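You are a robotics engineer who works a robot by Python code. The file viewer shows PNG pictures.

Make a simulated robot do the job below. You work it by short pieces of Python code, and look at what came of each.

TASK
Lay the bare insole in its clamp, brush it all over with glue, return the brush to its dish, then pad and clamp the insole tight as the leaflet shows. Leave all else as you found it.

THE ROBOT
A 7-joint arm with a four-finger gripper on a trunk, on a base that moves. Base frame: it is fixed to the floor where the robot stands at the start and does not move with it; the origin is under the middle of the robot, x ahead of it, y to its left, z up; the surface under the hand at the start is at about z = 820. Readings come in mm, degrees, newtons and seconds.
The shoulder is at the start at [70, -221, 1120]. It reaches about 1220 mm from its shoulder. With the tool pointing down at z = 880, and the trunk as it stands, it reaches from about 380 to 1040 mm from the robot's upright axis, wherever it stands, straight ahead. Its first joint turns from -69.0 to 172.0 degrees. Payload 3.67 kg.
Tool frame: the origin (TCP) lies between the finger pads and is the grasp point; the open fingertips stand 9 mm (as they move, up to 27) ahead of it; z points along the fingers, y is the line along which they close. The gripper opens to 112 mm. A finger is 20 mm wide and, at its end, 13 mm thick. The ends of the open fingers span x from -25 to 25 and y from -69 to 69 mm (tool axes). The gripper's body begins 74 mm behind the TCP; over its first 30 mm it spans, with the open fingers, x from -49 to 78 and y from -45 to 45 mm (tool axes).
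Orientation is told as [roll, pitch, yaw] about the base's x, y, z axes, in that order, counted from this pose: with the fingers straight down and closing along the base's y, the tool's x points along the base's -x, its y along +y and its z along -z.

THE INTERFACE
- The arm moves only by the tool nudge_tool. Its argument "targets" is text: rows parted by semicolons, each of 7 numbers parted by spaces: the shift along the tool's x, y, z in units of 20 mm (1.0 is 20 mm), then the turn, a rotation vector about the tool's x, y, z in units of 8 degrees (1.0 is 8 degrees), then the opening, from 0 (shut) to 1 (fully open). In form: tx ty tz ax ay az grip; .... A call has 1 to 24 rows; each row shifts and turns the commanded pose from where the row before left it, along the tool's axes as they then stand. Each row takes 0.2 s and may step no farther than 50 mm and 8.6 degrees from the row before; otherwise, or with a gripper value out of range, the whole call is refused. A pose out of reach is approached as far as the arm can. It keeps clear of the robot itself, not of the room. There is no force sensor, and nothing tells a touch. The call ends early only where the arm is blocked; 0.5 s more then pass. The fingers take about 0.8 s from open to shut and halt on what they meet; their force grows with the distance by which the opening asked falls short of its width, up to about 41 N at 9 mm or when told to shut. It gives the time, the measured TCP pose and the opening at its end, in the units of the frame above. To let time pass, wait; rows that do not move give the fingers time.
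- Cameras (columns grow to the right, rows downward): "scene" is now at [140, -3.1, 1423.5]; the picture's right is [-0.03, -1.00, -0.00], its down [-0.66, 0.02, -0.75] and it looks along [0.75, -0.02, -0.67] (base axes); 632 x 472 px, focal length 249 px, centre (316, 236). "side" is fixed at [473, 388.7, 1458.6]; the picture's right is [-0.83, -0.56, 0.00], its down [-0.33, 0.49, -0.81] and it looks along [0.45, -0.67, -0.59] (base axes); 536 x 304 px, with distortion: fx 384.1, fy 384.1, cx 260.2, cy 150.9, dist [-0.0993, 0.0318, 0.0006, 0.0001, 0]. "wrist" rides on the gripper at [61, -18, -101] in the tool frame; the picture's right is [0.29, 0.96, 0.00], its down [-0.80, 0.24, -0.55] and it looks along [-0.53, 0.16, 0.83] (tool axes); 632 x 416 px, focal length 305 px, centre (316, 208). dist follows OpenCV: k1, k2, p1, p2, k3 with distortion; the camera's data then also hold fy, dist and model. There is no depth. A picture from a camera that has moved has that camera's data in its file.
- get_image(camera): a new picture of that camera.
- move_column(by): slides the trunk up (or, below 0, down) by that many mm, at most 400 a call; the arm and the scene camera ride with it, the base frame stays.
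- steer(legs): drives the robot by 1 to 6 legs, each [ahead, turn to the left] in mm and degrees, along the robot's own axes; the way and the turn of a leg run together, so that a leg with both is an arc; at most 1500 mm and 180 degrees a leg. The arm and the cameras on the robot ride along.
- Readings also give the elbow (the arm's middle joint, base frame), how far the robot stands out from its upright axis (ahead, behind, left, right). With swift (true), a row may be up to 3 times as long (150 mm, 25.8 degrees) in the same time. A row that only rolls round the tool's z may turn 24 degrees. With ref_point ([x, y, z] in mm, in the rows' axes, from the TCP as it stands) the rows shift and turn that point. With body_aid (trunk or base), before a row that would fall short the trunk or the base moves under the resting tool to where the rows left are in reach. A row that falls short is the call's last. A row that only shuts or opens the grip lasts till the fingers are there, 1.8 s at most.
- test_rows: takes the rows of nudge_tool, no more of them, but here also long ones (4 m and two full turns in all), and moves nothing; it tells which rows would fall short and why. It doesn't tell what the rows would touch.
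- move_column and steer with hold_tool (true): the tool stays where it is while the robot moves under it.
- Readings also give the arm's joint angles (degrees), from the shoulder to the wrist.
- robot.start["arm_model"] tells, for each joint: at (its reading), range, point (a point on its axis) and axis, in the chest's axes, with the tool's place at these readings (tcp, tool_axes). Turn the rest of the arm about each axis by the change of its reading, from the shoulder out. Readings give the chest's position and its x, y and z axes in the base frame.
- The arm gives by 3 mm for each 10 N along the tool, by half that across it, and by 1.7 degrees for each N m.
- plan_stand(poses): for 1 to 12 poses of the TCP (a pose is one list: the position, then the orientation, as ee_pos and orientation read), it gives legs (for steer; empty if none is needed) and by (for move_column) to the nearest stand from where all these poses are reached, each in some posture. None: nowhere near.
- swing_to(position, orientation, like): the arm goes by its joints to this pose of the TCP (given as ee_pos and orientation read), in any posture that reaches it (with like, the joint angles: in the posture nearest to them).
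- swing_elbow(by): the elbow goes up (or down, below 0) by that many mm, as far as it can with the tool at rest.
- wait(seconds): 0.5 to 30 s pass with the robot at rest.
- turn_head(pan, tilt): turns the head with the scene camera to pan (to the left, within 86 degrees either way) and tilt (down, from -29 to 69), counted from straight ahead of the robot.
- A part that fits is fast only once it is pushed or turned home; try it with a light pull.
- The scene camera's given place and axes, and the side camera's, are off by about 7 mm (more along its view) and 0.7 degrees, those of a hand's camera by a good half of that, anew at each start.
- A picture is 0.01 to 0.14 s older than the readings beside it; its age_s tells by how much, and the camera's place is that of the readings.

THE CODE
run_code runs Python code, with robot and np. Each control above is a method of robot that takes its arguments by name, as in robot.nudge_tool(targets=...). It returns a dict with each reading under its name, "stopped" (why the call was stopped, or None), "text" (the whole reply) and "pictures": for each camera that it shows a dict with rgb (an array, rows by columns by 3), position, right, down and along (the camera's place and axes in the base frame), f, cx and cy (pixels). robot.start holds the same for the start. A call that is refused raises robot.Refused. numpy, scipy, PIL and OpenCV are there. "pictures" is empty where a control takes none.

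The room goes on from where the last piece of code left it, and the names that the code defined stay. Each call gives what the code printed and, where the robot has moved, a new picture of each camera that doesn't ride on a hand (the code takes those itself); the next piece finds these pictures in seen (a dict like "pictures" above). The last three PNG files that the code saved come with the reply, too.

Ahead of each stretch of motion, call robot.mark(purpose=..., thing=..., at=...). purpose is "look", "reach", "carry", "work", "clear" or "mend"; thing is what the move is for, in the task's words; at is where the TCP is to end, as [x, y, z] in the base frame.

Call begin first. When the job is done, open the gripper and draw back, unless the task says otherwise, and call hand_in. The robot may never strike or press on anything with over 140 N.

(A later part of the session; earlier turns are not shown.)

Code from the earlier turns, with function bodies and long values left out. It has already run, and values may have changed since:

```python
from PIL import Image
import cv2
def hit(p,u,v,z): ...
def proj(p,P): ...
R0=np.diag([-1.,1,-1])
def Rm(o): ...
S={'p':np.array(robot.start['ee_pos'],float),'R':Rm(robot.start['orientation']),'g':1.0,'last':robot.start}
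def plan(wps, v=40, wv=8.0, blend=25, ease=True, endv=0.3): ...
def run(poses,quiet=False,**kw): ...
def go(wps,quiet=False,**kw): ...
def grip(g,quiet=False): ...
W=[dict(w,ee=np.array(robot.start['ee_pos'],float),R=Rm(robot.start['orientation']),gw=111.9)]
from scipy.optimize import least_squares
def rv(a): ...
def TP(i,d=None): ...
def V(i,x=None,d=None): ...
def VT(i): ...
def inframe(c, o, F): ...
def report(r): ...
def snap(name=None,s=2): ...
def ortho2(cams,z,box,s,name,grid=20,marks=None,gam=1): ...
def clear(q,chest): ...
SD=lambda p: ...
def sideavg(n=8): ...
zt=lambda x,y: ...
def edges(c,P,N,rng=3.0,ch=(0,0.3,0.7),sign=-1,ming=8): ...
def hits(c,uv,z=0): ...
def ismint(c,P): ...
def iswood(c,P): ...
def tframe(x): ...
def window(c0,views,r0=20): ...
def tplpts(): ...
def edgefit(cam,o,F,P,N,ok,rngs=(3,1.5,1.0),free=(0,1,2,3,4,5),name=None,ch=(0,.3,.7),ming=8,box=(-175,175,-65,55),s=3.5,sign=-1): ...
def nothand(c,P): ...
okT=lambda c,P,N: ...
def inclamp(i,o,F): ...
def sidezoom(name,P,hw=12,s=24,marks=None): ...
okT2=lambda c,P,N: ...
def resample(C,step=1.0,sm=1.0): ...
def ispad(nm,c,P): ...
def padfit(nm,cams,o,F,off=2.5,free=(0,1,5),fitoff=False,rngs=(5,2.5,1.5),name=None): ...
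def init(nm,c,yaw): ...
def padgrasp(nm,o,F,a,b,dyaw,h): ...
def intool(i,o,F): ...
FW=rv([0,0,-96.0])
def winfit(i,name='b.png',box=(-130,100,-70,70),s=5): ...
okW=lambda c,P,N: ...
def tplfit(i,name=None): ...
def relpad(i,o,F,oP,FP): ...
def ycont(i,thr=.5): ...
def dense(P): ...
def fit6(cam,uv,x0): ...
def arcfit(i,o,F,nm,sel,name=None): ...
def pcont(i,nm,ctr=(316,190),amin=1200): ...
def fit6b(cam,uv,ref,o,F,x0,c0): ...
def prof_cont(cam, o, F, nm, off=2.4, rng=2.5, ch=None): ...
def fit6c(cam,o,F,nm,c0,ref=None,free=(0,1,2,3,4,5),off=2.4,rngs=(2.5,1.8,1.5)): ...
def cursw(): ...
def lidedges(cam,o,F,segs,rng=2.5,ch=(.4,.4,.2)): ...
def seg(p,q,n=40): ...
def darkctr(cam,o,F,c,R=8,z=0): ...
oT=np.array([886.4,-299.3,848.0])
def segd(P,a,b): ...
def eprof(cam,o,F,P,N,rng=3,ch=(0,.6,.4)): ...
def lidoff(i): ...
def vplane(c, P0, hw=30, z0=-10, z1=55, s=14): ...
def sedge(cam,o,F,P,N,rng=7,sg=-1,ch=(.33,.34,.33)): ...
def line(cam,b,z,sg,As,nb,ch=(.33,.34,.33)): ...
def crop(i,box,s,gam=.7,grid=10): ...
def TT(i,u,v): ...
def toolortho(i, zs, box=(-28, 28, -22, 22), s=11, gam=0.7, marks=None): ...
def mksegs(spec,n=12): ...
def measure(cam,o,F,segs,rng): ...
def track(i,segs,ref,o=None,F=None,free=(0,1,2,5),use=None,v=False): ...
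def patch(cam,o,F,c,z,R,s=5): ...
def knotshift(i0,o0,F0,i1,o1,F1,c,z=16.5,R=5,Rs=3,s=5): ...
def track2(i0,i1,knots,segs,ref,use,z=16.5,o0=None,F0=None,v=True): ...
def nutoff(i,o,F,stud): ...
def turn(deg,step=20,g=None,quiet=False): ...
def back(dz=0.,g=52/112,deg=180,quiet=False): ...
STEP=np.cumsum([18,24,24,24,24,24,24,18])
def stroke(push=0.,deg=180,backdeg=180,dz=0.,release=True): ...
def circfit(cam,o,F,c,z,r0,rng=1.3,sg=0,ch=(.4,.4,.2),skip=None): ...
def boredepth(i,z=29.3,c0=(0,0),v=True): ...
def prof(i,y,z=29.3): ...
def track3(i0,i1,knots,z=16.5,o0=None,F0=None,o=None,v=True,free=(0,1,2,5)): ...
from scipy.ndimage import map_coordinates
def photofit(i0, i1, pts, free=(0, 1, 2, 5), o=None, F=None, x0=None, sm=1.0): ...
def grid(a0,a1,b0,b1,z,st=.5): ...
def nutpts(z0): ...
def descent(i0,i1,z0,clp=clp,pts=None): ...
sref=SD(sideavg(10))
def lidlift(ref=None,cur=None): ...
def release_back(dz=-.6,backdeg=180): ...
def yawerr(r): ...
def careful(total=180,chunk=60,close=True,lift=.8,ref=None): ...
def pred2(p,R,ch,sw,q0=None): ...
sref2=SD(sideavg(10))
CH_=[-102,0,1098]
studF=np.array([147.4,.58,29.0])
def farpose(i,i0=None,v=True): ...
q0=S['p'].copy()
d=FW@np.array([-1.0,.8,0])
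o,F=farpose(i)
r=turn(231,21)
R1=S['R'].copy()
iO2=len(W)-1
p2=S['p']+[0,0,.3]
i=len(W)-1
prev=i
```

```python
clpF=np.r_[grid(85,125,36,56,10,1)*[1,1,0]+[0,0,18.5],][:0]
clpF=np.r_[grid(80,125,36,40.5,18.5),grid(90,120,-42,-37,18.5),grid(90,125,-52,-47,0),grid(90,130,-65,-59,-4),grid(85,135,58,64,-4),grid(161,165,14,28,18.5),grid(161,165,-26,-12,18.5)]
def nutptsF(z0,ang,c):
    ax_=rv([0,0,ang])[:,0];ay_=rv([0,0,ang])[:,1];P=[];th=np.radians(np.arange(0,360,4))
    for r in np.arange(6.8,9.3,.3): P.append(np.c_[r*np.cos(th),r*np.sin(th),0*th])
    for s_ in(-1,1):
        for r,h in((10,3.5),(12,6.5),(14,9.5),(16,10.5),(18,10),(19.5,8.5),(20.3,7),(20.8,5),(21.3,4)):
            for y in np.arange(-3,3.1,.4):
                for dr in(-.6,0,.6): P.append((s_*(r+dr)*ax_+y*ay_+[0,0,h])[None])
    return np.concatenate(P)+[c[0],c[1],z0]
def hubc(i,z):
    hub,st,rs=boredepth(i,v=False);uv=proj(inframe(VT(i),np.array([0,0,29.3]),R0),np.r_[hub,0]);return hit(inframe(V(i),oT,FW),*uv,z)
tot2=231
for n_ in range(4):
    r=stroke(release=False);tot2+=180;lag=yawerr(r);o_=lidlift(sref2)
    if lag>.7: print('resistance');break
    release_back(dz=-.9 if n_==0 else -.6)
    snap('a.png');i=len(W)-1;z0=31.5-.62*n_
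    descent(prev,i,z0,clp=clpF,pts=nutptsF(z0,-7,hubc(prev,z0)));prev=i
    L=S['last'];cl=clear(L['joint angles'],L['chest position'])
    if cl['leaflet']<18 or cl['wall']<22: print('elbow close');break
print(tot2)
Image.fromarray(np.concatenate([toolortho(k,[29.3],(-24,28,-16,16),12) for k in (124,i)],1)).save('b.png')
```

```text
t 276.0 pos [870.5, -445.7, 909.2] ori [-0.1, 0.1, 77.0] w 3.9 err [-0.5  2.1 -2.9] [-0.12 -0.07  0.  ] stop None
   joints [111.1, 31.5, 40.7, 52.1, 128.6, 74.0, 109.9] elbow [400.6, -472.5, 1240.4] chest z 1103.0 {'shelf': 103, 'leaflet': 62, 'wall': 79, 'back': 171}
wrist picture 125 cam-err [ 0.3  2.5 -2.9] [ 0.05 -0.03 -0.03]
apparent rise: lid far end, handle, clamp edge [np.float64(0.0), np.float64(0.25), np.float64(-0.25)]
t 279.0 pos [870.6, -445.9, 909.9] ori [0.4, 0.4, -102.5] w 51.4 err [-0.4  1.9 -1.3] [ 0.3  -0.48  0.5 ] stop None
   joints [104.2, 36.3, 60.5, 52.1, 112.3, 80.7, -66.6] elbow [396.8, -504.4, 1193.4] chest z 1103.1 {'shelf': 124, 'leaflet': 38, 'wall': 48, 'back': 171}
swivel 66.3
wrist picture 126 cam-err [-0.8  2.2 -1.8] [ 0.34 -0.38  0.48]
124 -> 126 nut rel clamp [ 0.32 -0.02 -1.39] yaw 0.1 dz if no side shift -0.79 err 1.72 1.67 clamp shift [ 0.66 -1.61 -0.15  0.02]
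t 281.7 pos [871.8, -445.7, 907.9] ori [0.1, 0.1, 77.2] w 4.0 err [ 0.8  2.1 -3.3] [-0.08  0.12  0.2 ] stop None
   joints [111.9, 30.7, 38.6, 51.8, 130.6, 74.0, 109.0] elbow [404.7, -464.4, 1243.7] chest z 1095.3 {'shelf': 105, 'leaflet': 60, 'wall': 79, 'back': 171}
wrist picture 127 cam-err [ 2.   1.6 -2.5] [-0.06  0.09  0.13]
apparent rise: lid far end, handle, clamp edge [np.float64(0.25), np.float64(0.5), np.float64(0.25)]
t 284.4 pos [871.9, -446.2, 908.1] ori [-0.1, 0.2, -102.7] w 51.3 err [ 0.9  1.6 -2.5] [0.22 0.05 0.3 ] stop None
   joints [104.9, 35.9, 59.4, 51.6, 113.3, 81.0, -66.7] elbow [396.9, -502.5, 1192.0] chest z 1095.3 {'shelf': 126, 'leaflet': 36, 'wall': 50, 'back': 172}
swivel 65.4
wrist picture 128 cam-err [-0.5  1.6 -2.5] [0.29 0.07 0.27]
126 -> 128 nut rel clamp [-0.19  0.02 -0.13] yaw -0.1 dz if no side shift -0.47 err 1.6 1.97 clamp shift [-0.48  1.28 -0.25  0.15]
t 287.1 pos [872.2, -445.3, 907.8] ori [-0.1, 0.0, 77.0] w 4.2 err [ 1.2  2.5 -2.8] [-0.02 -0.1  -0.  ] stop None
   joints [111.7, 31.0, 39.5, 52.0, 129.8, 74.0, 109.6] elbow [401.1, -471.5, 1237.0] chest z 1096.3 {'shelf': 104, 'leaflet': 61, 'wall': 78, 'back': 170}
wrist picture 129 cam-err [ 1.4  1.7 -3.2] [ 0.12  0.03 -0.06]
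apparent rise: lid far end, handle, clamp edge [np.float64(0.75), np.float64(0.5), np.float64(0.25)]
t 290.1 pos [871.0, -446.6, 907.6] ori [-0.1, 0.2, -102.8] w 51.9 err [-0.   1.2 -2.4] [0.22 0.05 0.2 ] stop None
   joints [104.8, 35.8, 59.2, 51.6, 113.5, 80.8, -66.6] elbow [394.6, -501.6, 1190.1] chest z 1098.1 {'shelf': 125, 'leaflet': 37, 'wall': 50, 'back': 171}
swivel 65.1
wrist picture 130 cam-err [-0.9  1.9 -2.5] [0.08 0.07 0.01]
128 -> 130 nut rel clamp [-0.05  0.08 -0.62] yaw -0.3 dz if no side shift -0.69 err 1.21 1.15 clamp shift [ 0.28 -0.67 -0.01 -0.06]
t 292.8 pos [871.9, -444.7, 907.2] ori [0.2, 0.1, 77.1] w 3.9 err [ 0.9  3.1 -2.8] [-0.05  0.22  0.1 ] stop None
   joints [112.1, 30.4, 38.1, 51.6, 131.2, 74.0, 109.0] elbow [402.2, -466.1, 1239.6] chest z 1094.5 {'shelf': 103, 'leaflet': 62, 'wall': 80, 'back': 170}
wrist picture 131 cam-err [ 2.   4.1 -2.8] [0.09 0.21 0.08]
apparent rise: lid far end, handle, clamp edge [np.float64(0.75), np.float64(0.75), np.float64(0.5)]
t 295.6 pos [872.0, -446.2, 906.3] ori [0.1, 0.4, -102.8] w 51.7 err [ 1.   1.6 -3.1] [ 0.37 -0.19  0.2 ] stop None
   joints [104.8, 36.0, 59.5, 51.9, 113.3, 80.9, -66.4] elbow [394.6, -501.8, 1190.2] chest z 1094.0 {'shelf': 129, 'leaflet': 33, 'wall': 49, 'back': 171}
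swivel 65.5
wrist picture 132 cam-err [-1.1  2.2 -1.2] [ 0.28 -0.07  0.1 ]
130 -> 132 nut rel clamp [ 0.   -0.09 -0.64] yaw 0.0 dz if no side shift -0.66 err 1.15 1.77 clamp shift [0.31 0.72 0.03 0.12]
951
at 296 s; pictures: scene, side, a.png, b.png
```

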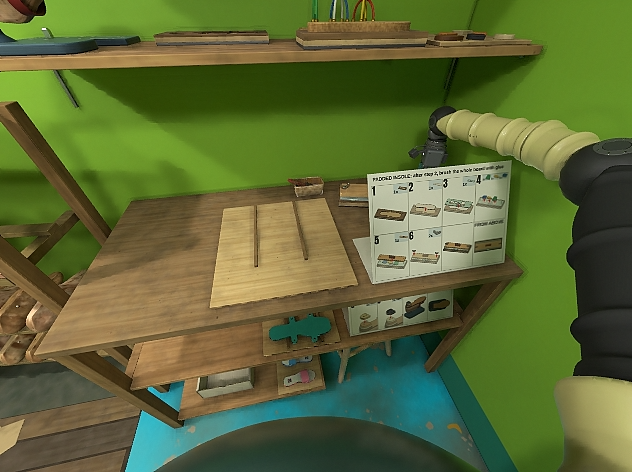

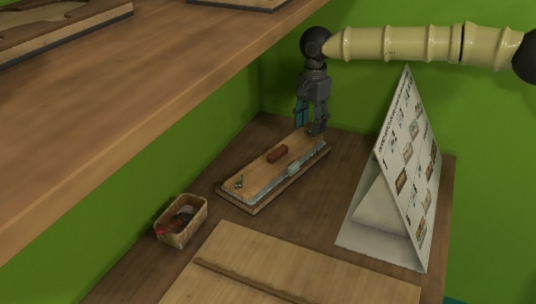

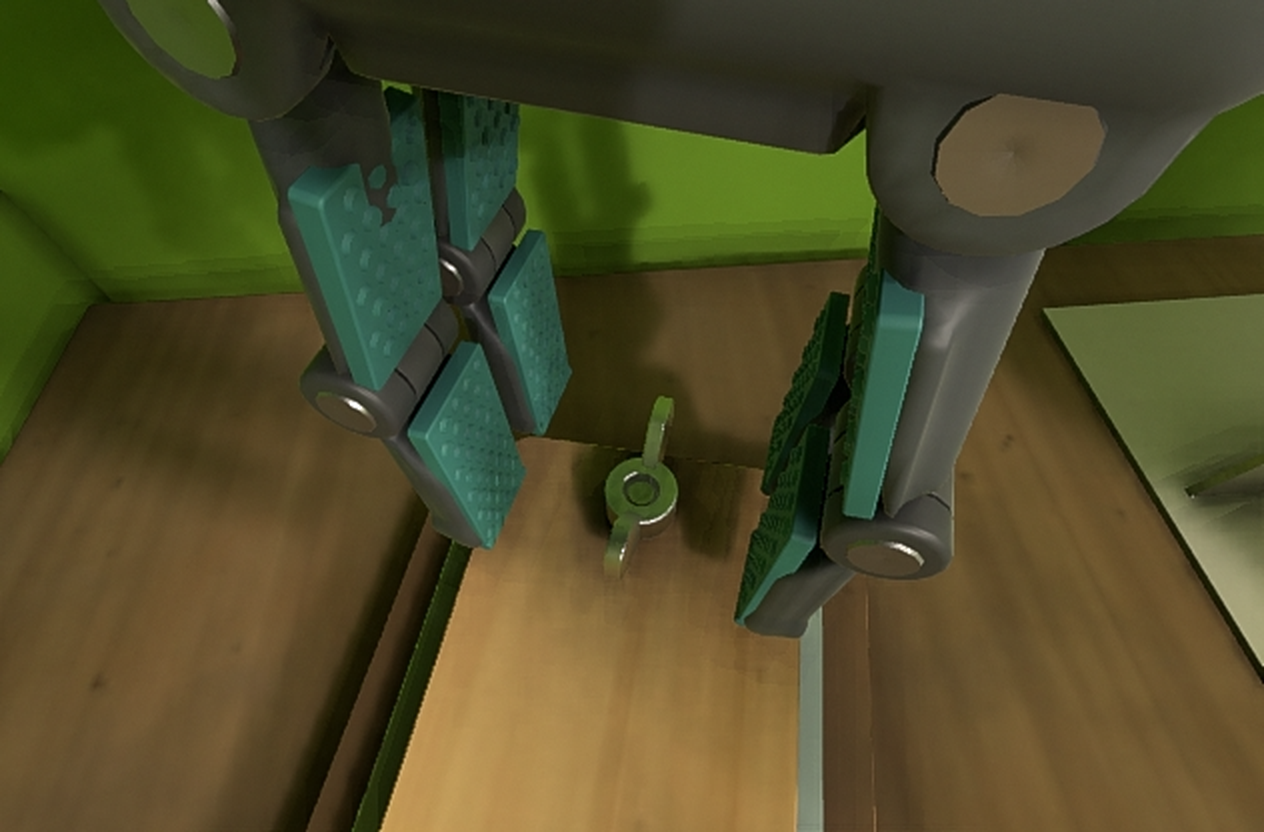

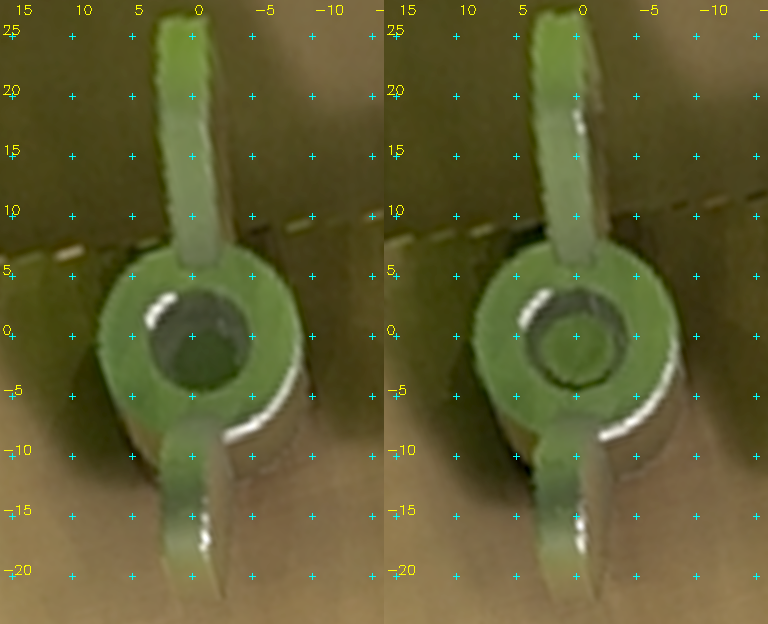

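```python
clampP=np.r_[grid(-175,60,-70,-57,-5,1.5),grid(-175,60,-67,-59,-24,1.5),grid(-178,-166,-64,64,-5,1.5),grid(-176,-168,-64,60,-24,1.5),grid(-170,-100,56,68,-5,1.5),grid(-165,100,-54,-45,-1,1.5)]
def clamppose(ref=None,cur=None,P=clampP):
    ref=sref if ref is None else ref;cur=SD(sideavg(8)) if cur is None else cur
    def prep(c): 
        a=np.asarray(c['rgb']).astype(np.float32);return [cv2.GaussianBlur(a[...,k],(0,0),.7)-cv2.GaussianBlur(a[...,k],(0,0),3) for k in range(3)]
    A,B=prep(ref),prep(cur);c=inframe(ref,oT,FW)
    def sam(I,Q):
        uv=proj(c,Q)-.5;return np.concatenate([map_coordinates(ch,[uv[:,1],uv[:,0]],order=1) for ch in I])
    a=sam(A,P)
    r=least_squares(lambda x:sam(B,P@rv([0,0,x[2]]).T+[x[0],x[1],0])-a,np.zeros(3),loss='soft_l1',f_scale=2,diff_step=None,jac='3-point',x_scale=[1,1,.3])
    return r.x.round(2)
print('now vs before nut 1 snug',clamppose(sref),'vs before nut 2',clamppose(sref2))
def careful2(total=180,chunk=60,close=True,lagmax=.7,step=20):
    done=0;c0=clamppose()
    w0=grip(0,quiet=True)['gripper_width'] if close else S['last']['gripper_width']
    while done<total-1e-6:
        c=min(chunk,total-done);r=turn(c,step,quiet=True);done+=c;cp=clamppose()
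        print('turned',done,'yaw lag',round(yawerr(r),2),'w',r['gripper_width'],'z',r['ee_pos'][2],'clamp',cp)
        if yawerr(r)>lagmax or r['gripper_width']>w0+.6 or abs(cp[2]-c0[2])>.6: report(r);return done,True
    report(r);return done,False
done,hit_=careful2(chunk=90);tot2+=done
if not hit_:
    release_back();snap('a.png');i=len(W)-1;z0=29;descent(prev,i,z0,clp=clpF,pts=nutptsF(z0,-7,hubc(prev,z0)));prev=i
    done,hit_=careful2(chunk=60);tot2+=done
if not hit_:
    release_back();snap('a.png');i=len(W)-1;z0=28.4;descent(prev,i,z0,clp=clpF,pts=nutptsF(z0,-7,hubc(prev,z0)));prev=i
else: snap('a.png')
print(tot2)
```

```text
now vs before nut 1 snug [-0.11  0.33  0.05] vs before nut 2 [0.15 0.13 0.06]
turned 90 yaw lag 0.1 w 3.8 z 906.0 clamp [-0.12  0.03 -0.02]
turned 180 yaw lag 0.5 w 3.8 z 907.1 clamp [-0.13  0.03 -0.02]
t 299.6 pos [871.1, -446.3, 907.1] ori [-0.1, 0.1, 77.5] w 3.8 err [ 0.1  1.5 -2.3] [-0.12 -0.08  0.5 ] stop None
   joints [111.1, 31.7, 41.4, 52.2, 128.0, 74.4, 109.8] elbow [399.8, -478.0, 1237.1] chest z 1098.6 {'shelf': 106, 'leaflet': 59, 'wall': 79, 'back': 172}
t 302.6 pos [872.7, -445.0, 909.4] ori [0.0, 0.2, -102.7] w 52.5 err [1.7 2.8 0.6] [ 0.19 -0.04  0.3 ] stop None
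   joints [104.2, 36.1, 60.8, 51.9, 112.1, 81.3, -66.2] elbow [395.7, -502.6, 1187.6] chest z 1098.6 {'shelf': 127, 'leaflet': 35, 'wall': 48, 'back': 171}
swivel 66.5
wrist picture 133 cam-err [-0.9  1.4 -0.1] [ 0.06 -0.17  0.21]
132 -> 133 nut rel clamp [ 0.22  0.14 -0.47] yaw 0.5 dz if no side shift -0.0 err 1.65 2.32 clamp shift [-0.17 -0.22  0.26 -0.05]
turned 60 yaw lag -0.1 w 3.9 z 909.2 clamp [-0.11  0.02 -0.03]
turned 120 yaw lag -0.1 w 3.9 z 909.0 clamp [-0.1   0.08 -0.05]
turned 180 yaw lag 0.1 w 3.9 z 907.4 clamp [-0.13  0.1  -0.03]
t 306.9 pos [870.7, -446.4, 907.4] ori [-0.1, 0.1, 77.1] w 3.9 err [-0.3  1.4 -1.4] [-0.12 -0.08  0.1 ] stop None
   joints [110.8, 31.9, 42.7, 51.9, 126.9, 75.3, 110.4] elbow [404.5, -474.6, 1232.7] chest z 1094.1 {'shelf': 109, 'leaflet': 56, 'wall': 77, 'back': 170}
t 309.6 pos [871.2, -446.8, 906.0] ori [-0.2, 0.4, -102.9] w 51.2 err [ 0.2  1.  -2.2] [0.43 0.11 0.1 ] stop None
   joints [103.9, 36.2, 61.6, 51.5, 111.8, 81.9, -66.4] elbow [396.6, -503.8, 1180.2] chest z 1094.2 {'shelf': 130, 'leaflet': 30, 'wall': 46, 'back': 170}
swivel 67.2
wrist picture 134 cam-err [-0.8  1.7 -3.6] [0.31 0.2  0.21]
133 -> 134 nut rel clamp [ 0.32  0.18 -0.6 ] yaw -0.4 dz if no side shift 0.06 err 1.84 1.78 clamp shift [ 0.03 -0.89 -0.79 -0.14]
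1311
at 310 s; pictures: scene, side, a.png
```

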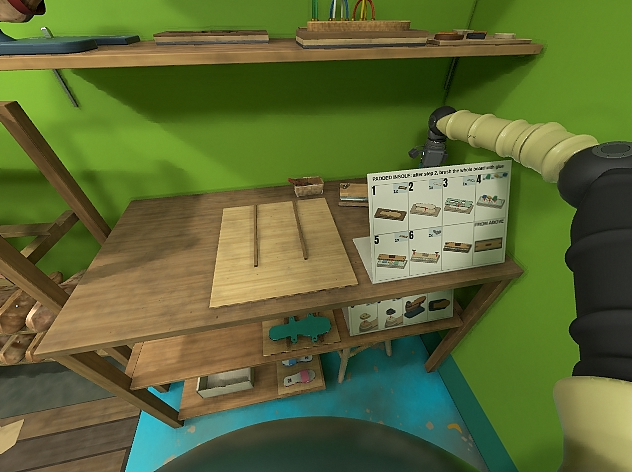

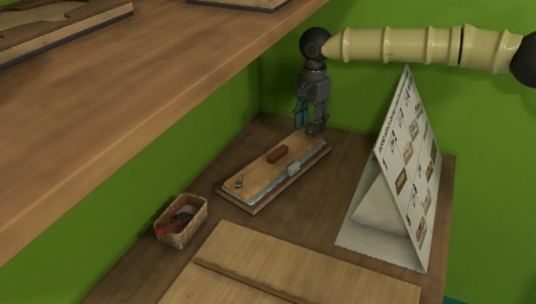

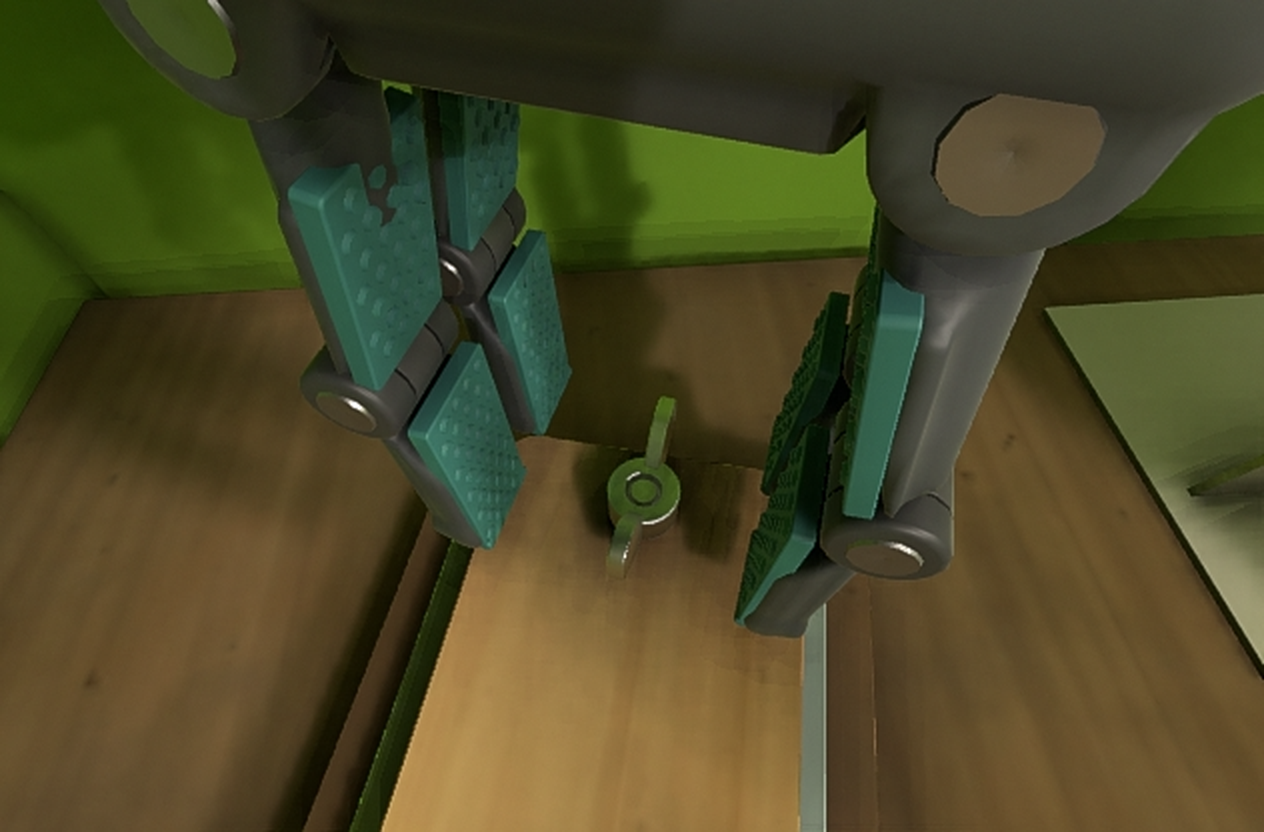

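```python
lidlift(sref)
done,hit_=careful2(chunk=45);tot2+=done;lidlift(sref)
if not hit_:
    release_back();snap('a.png');i=len(W)-1;z0=27.8;descent(prev,i,z0,clp=clpF[clpF[:,2]<5],pts=nutptsF(z0,-7,hubc(prev,z0)));prev=i
else: snap('a.png')
print(tot2)
```

```text
apparent rise: lid far end, handle, clamp edge [np.float64(-0.25), np.float64(-0.25), np.float64(0.0)]
turned 45 yaw lag 0.3 w 3.8 z 906.8 clamp [-0.11  0.03 -0.06]
turned 90 yaw lag 0.2 w 3.8 z 906.7 clamp [-0.11 -0.07 -0.06]
turned 135 yaw lag 0.1 w 3.8 z 906.6 clamp [-0.12  0.05 -0.06]
turned 180 yaw lag 0.2 w 3.8 z 905.9 clamp [-0.13  0.04 -0.06]
t 314.4 pos [869.8, -446.1, 905.9] ori [-0.2, 0.1, 77.2] w 3.8 err [-1.2  1.7 -2.3] [-0.14 -0.17  0.2 ] stop None
   joints [109.9, 32.9, 45.5, 52.2, 124.2, 75.9, 111.1] elbow [401.7, -481.7, 1224.2] chest z 1094.2 {'shelf': 113, 'leaflet': 51, 'wall': 70, 'back': 172}
apparent rise: lid far end, handle, clamp edge [np.float64(-1.0), np.float64(-0.5), np.float64(-0.25)]
t 317.1 pos [870.7, -445.4, 905.7] ori [0.1, 0.4, -102.5] w 51.7 err [-0.3  2.4 -1.9] [ 0.37 -0.19  0.5 ] stop None
   joints [103.5, 36.7, 63.1, 52.1, 110.5, 82.0, -66.0] elbow [395.3, -505.7, 1179.7] chest z 1094.2 {'shelf': 131, 'leaflet': 29, 'wall': 43, 'back': 172}
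swivel 68.6
wrist picture 135 cam-err [-1.7  2.2 -0.7] [ 0.27 -0.17  0.43]
134 -> 135 nut rel clamp [ 0.73  0.19 -0.56] yaw 0.6 dz if no side shift 0.91 err 1.17 1.96 clamp shift [-0.41 -0.48  0.94 -0.21]
1491
at 317 s; pictures: scene, side, a.png
```

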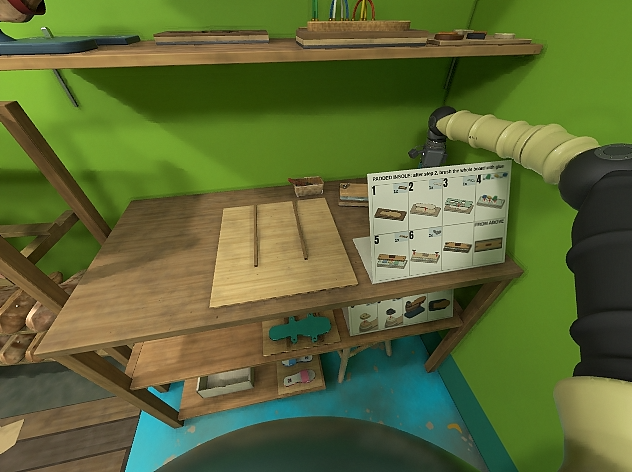

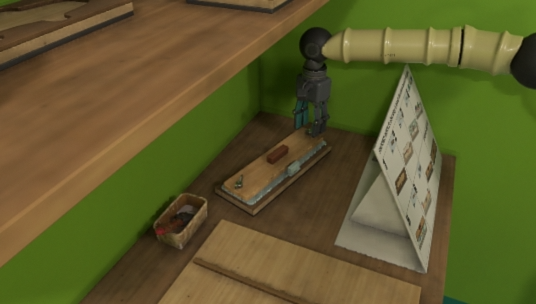

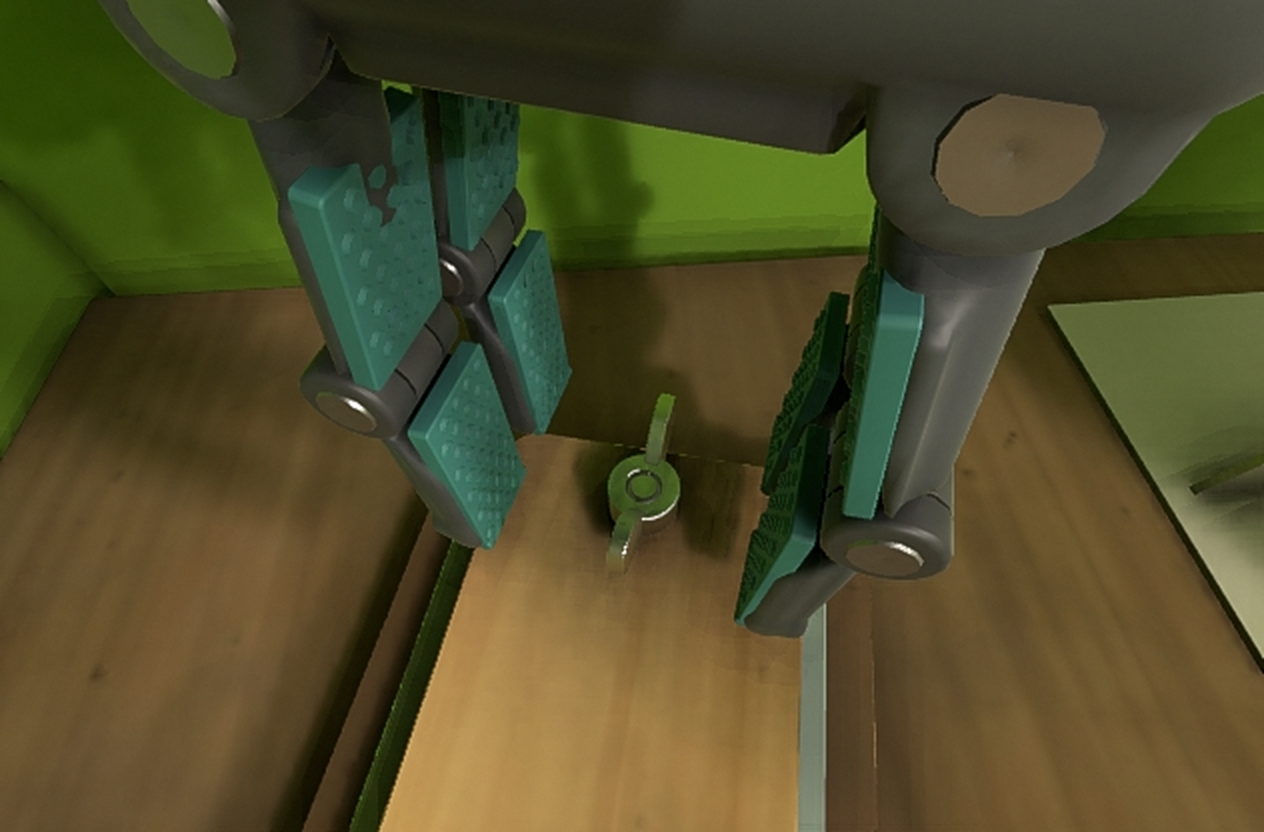

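```python
done,hit_=careful2(chunk=60);tot2+=done;lidlift(sref)
if not hit_:
    release_back();snap('a.png');i=len(W)-1;prev=i
    Image.fromarray(np.concatenate([toolortho(k,[29.3],(-24,28,-16,16),12) for k in (134,135,i)],1)).save('b.png')
else: snap('a.png')
print(tot2)
```

```text
turned 60 yaw lag 3.5 w 7.2 z 905.5 clamp [-0.07 -0.1  -0.22]
t 319.0 pos [870.4, -445.9, 905.5] ori [0.1, 0.2, -159.5] w 7.2 err [-0.6  1.9 -2.1] [-0.03 -0.22  3.5 ] stop None
   joints [105.2, 36.0, 58.9, 52.3, 113.4, 80.5, -9.5] elbow [395.6, -502.5, 1193.2] chest z 1094.2 {'shelf': 127, 'leaflet': 35, 'wall': 47, 'back': 172}
apparent rise: lid far end, handle, clamp edge [np.float64(-1.5), np.float64(-0.75), np.float64(-0.5)]
wrist picture 136 cam-err [-2.   2.4 -1.7] [ 0.07 -0.11  3.35]
1551
at 319 s; pictures: scene, side, a.png
```

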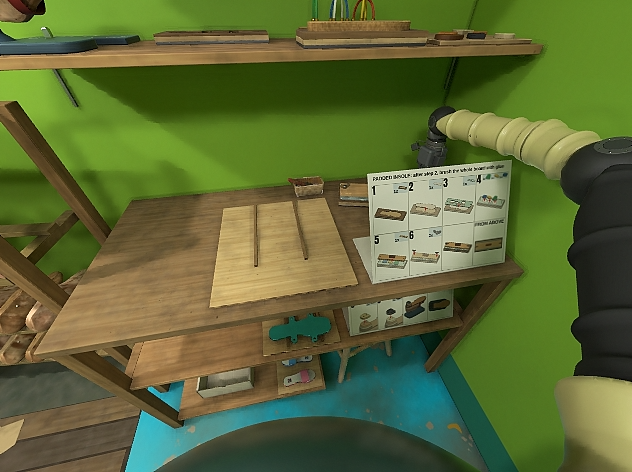

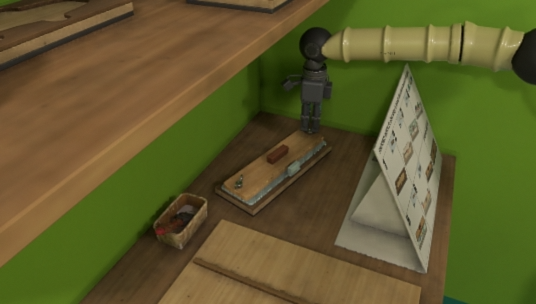

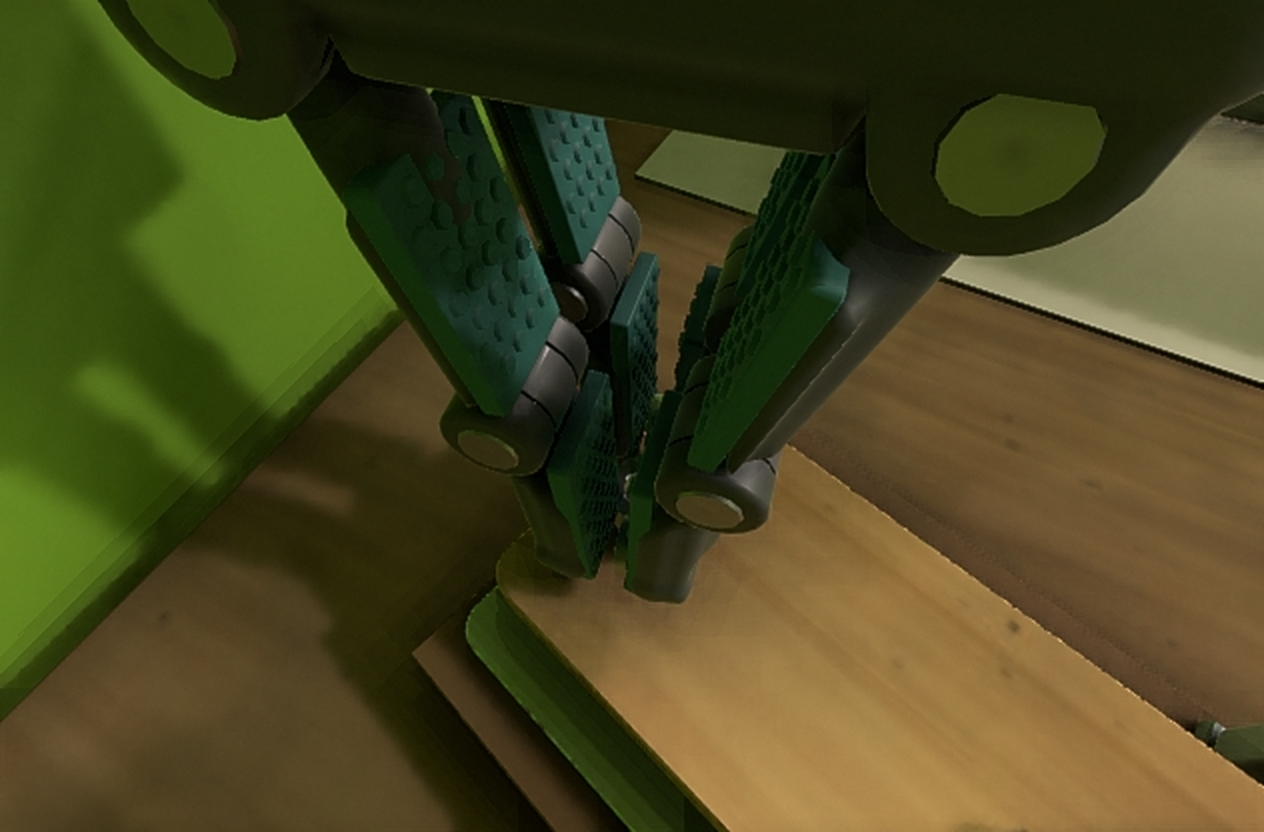

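```python
q0=S['p'].copy()
robot.mark(purpose='clear',thing='second wing nut',at=[q0[0],q0[1],928])
grip(44/112,quiet=True);snap('a.png');iT2=len(W)-1
hov=np.array([901.3,-153.2,922.]);Rh=Rm((0,0,-76))
wps=[((q0[0],q0[1],928),(0,0,-157),None),((897,-190,929),(0,0,-84),None),(hov,Rh,None)]
ps=plan(wps,v=40,wv=8.4,blend=20)
print(len(ps),[min(pred2(p,R,CH_,74)[1][k] for p,R,g in ps[2::2]+ps[-1:]) for k in('leaflet','wall')],min(pred2(p,R,CH_,45)[1]['shelf'] for p,R,g in ps[::2]),pred2(hov-[0,0,16],Rh,CH_,74)[1])
robot.mark(purpose='reach',thing='first wing nut',at=[901.6,-151.3,906])
run(ps);print(cursw())
snap();i=len(W)-1;t,R=TP(i);print(t)
Image.fromarray(np.concatenate([toolortho(iT2,[29.3],(-24,28,-16,16),12),toolortho(i,[t[2]-876.2],(-24,28,-16,16),12)],1)).save('b.png')
print(clamppose())
```

```text
wrist picture 137 cam-err [-1.1  2.7 -2.9] [ 0.04 -0.08  0.13]
12 [36, 55] 66 {'shelf': 126, 'leaflet': 25, 'wall': 182, 'back': 96}
t 322.8 pos [900.2, -148.5, 921.5] ori [0.1, -0.1, -75.7] w 44.2 err [-1.1  4.7 -0.5] [-0.07 -0.12  0.3 ] stop None
   joints [101.8, 18.0, 68.1, 50.5, 110.2, 83.3, -75.1] elbow [465.2, -352.1, 1185.4] chest z 1094.0 {'shelf': 106, 'leaflet': 45, 'wall': 191, 'back': 96}
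68.8925633744821
wrist picture 138 cam-err [-2.1  4.1 -1.5] [-0.16 -0.23  0.09]
[ 899.70959491 -148.82078676  921.00875873]
[ 0.   -0.25 -0.47]
at 323 s; pictures: scene, side, a.png, b.png
```

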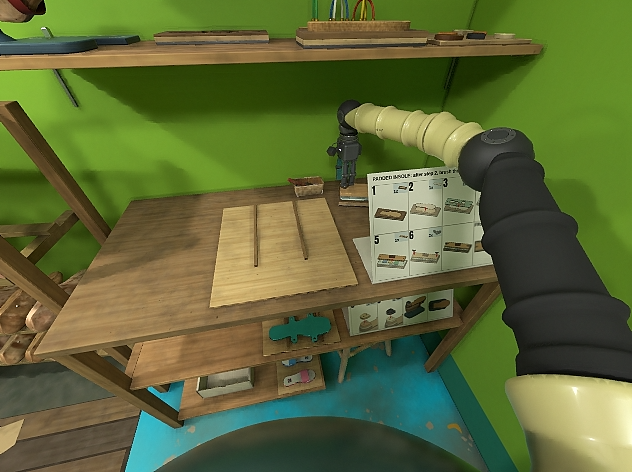

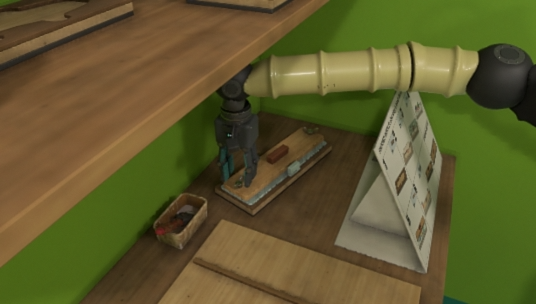

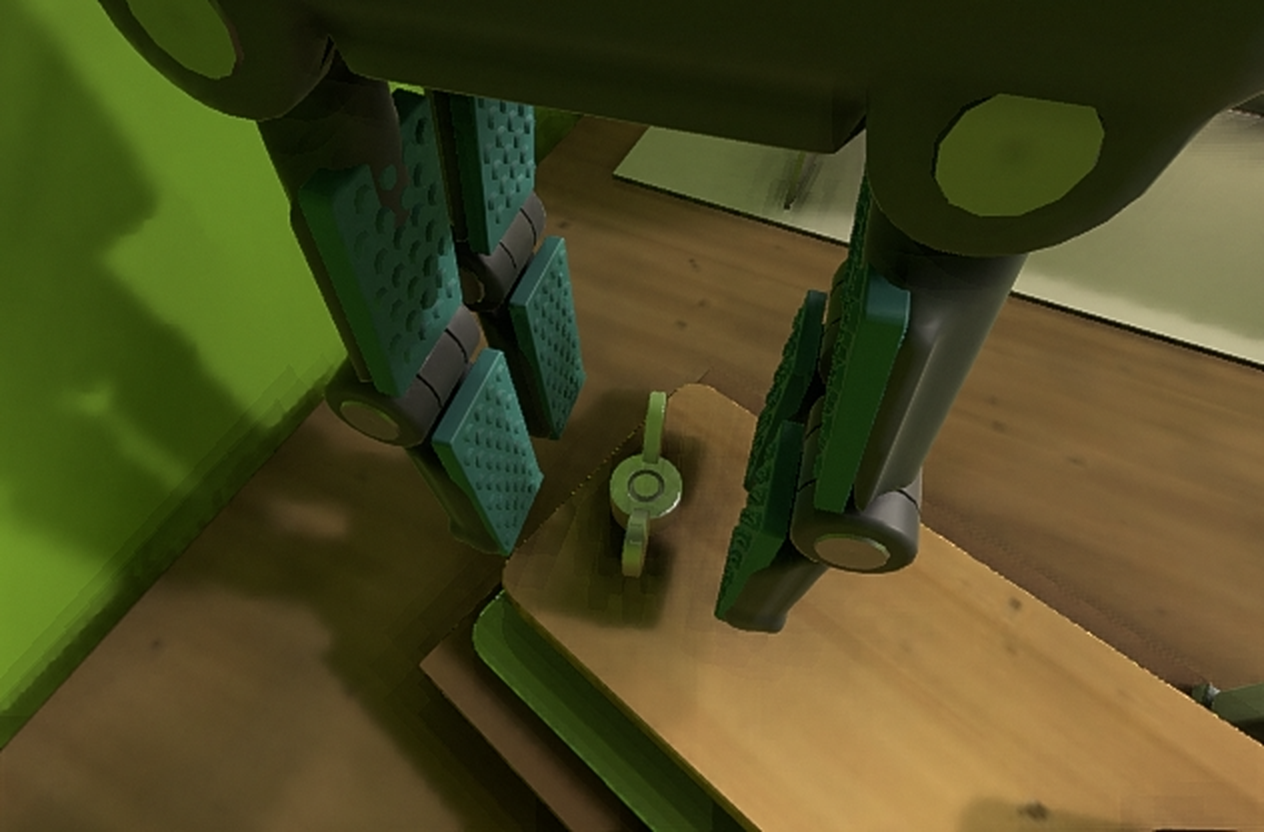

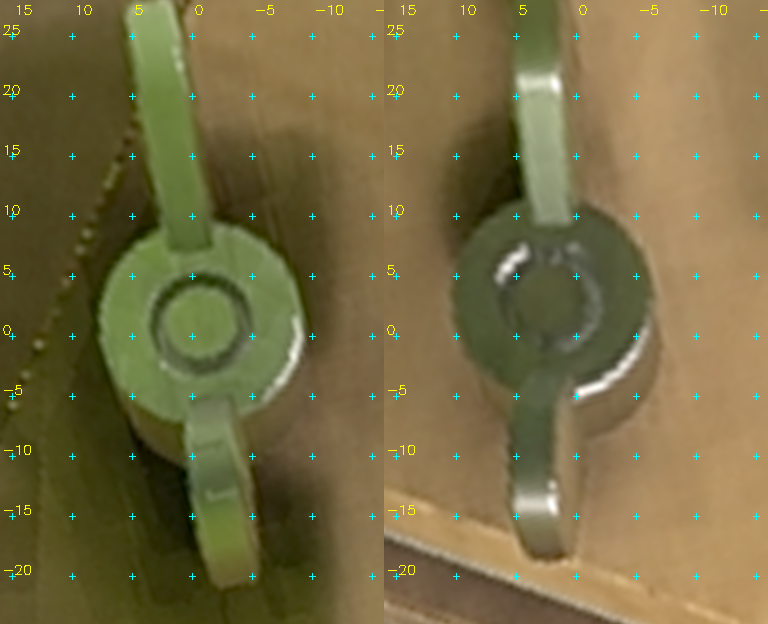

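```python
q=S['p']+S['R']@np.array([-2.9,2.0,0])+[0,0,-15.3]
go([(q+[0,0,7],None,None),(q,None,36/112)],v=8)
snap();i=len(W)-1;boredepth(i)
Image.fromarray(toolortho(i,[29.3],(-24,28,-16,16),12)).save('b.png')
```

```text
t 324.6 pos [904.1, -152.9, 906.5] ori [0.1, 0.0, -75.7] w 36.0 err [ 0.2  2.6 -0.2] [ 0.02 -0.1   0.3 ] stop None
   joints [100.8, 18.0, 67.9, 49.8, 110.0, 82.6, -75.7] elbow [467.9, -350.6, 1179.1] chest z 1094.0 {'shelf': 118, 'leaflet': 34, 'wall': 191, 'back': 94}
wrist picture 139 cam-err [-2.3  2.1 -0.9] [-0.01 -0.2   0.11]
139 hub [-0.81  0.14] 8.52 stud [-1.66  0.53] 3.65 far edge rel 2.8 rel y 0.39
at 325 s; pictures: scene, side, b.png
```

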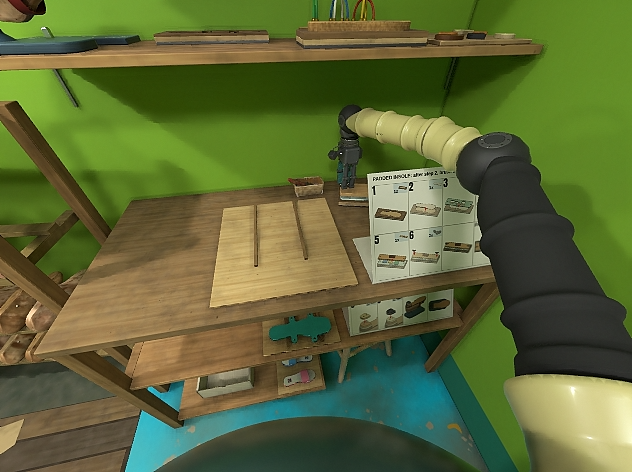

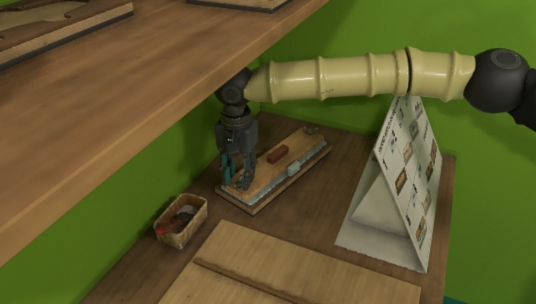

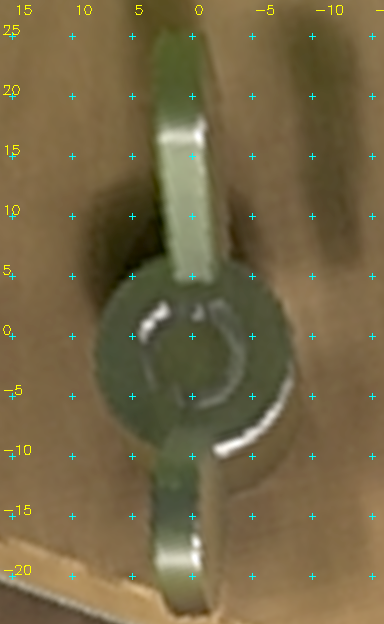

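```python
robot.mark(purpose='work',thing='first wing nut',at=[902.6,-151.5,905.5])
q=S['p']+S['R']@np.array([.7,0,0])+[0,0,-.5]
run([(q,S['R'],20/112)],quiet=True);w0=grip(0,quiet=True)['gripper_width'];print(w0)
tot=0
for c in [30]+[10]*14:
    r=turn(c,15,quiet=True);tot+=c;cp=clamppose();lag=yawerr(r)
    print('turned',tot,'yaw lag',round(lag,2),'w',r['gripper_width'],'clamp',cp)
    if lag>1.5 or r['gripper_width']>w0+1 or abs(cp[2])>1.2: break
report(r);snap('a.png')
```

```text
4.4
turned 30 yaw lag 0.6 w 4.5 clamp [-0.1  -0.12 -0.46]
turned 40 yaw lag 0.8 w 4.5 clamp [-0.1  -0.13 -0.45]
turned 50 yaw lag 0.8 w 4.5 clamp [-0.07 -0.16 -0.47]
turned 60 yaw lag 0.8 w 4.5 clamp [-0.07 -0.16 -0.47]
turned 70 yaw lag 0.8 w 4.5 clamp [-0.05 -0.14 -0.46]
turned 80 yaw lag 1.2 w 4.5 clamp [-0.07 -0.24 -0.47]
turned 90 yaw lag 0.9 w 4.5 clamp [-0.04 -0.24 -0.47]
turned 100 yaw lag 1.2 w 4.5 clamp [-0.   -0.25 -0.48]
turned 110 yaw lag 1.1 w 4.5 clamp [-0.04 -0.17 -0.47]
turned 120 yaw lag 1.1 w 4.5 clamp [-0.03 -0.16 -0.47]
turned 130 yaw lag 1.4 w 4.5 clamp [-0.01 -0.16 -0.47]
turned 140 yaw lag 1.3 w 4.5 clamp [-0.04 -0.15 -0.46]
turned 150 yaw lag 1.6 w 4.5 clamp [-0.08 -0.24 -0.47]
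t 333.1 pos [903.1, -151.6, 904.1] ori [-0.3, 0.0, 135.6] w 4.5 err [-0.7  3.3 -2.1] [ 0.21 -0.21  1.6 ] stop None
   joints [105.1, 15.7, 55.7, 49.9, 121.2, 77.6, 70.7] elbow [465.8, -329.8, 1208.7] chest z 1097.6 {'shelf': 96, 'leaflet': 60, 'wall': 211, 'back': 94}
wrist picture 140 cam-err [-1.4  4.6 -1.3] [ 0.19 -0.08  1.52]
at 333 s; pictures: scene, side, a.png
```

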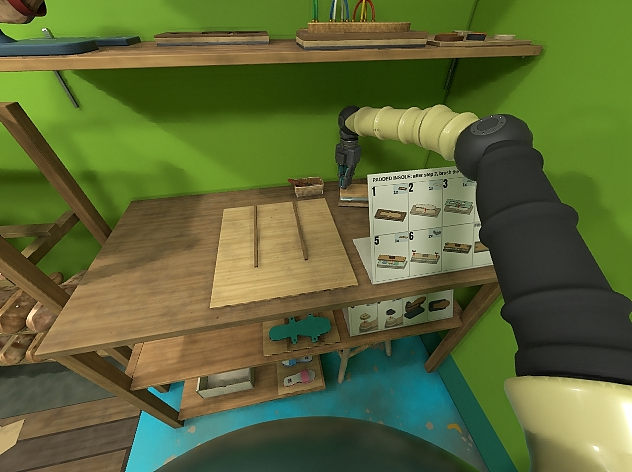

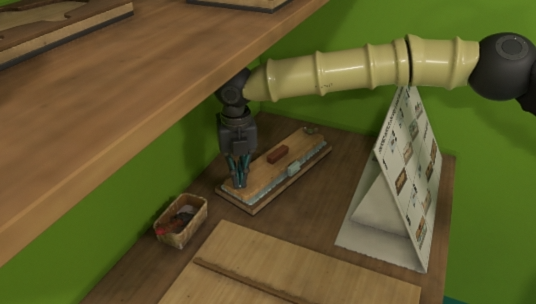

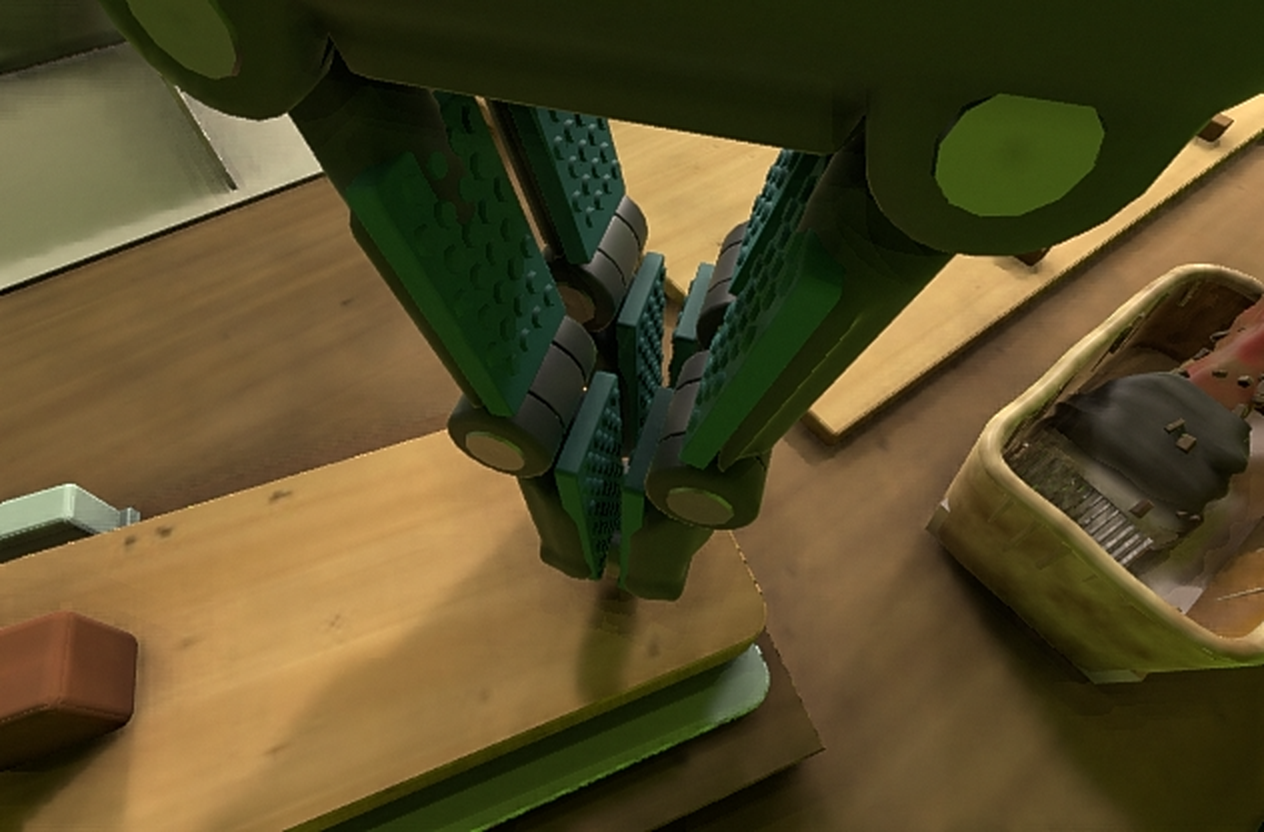

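```python
for c in [10]*7:
    r=turn(c,15,quiet=True);tot+=c;cp=clamppose();lag=yawerr(r)
    print('turned',tot,'yaw lag',round(lag,2),'w',r['gripper_width'],'clamp',cp,'q7',r['joint angles'][6])
    if lag>2.6 or r['gripper_width']>w0+1 or abs(cp[2])>1.5: break
report(r);snap('a.png');lidlift(sref)
```

```text
turned 160 yaw lag 1.6 w 4.5 clamp [-0.08 -0.16 -0.46] q7 80.4
turned 170 yaw lag 3.3 w 9.9 clamp [-0.   -0.24 -0.54] q7 88.6
t 334.2 pos [903.2, -151.8, 904.6] ori [-0.5, -0.2, 117.3] w 9.9 err [-0.6  3.1 -1.6] [ 0.4  -0.36  3.3 ] stop None
   joints [105.8, 15.4, 54.0, 50.1, 122.8, 76.8, 88.6] elbow [460.2, -330.9, 1212.5] chest z 1097.6 {'shelf': 93, 'leaflet': 64, 'wall': 213, 'back': 95}
wrist picture 141 cam-err [ 0.6  3.7 -0.9] [ 0.37 -0.17  3.24]
apparent rise: lid far end, handle, clamp edge [np.float64(-1.25), np.float64(-0.5), np.float64(-0.75)]
at 334 s; pictures: scene, side, a.png
```

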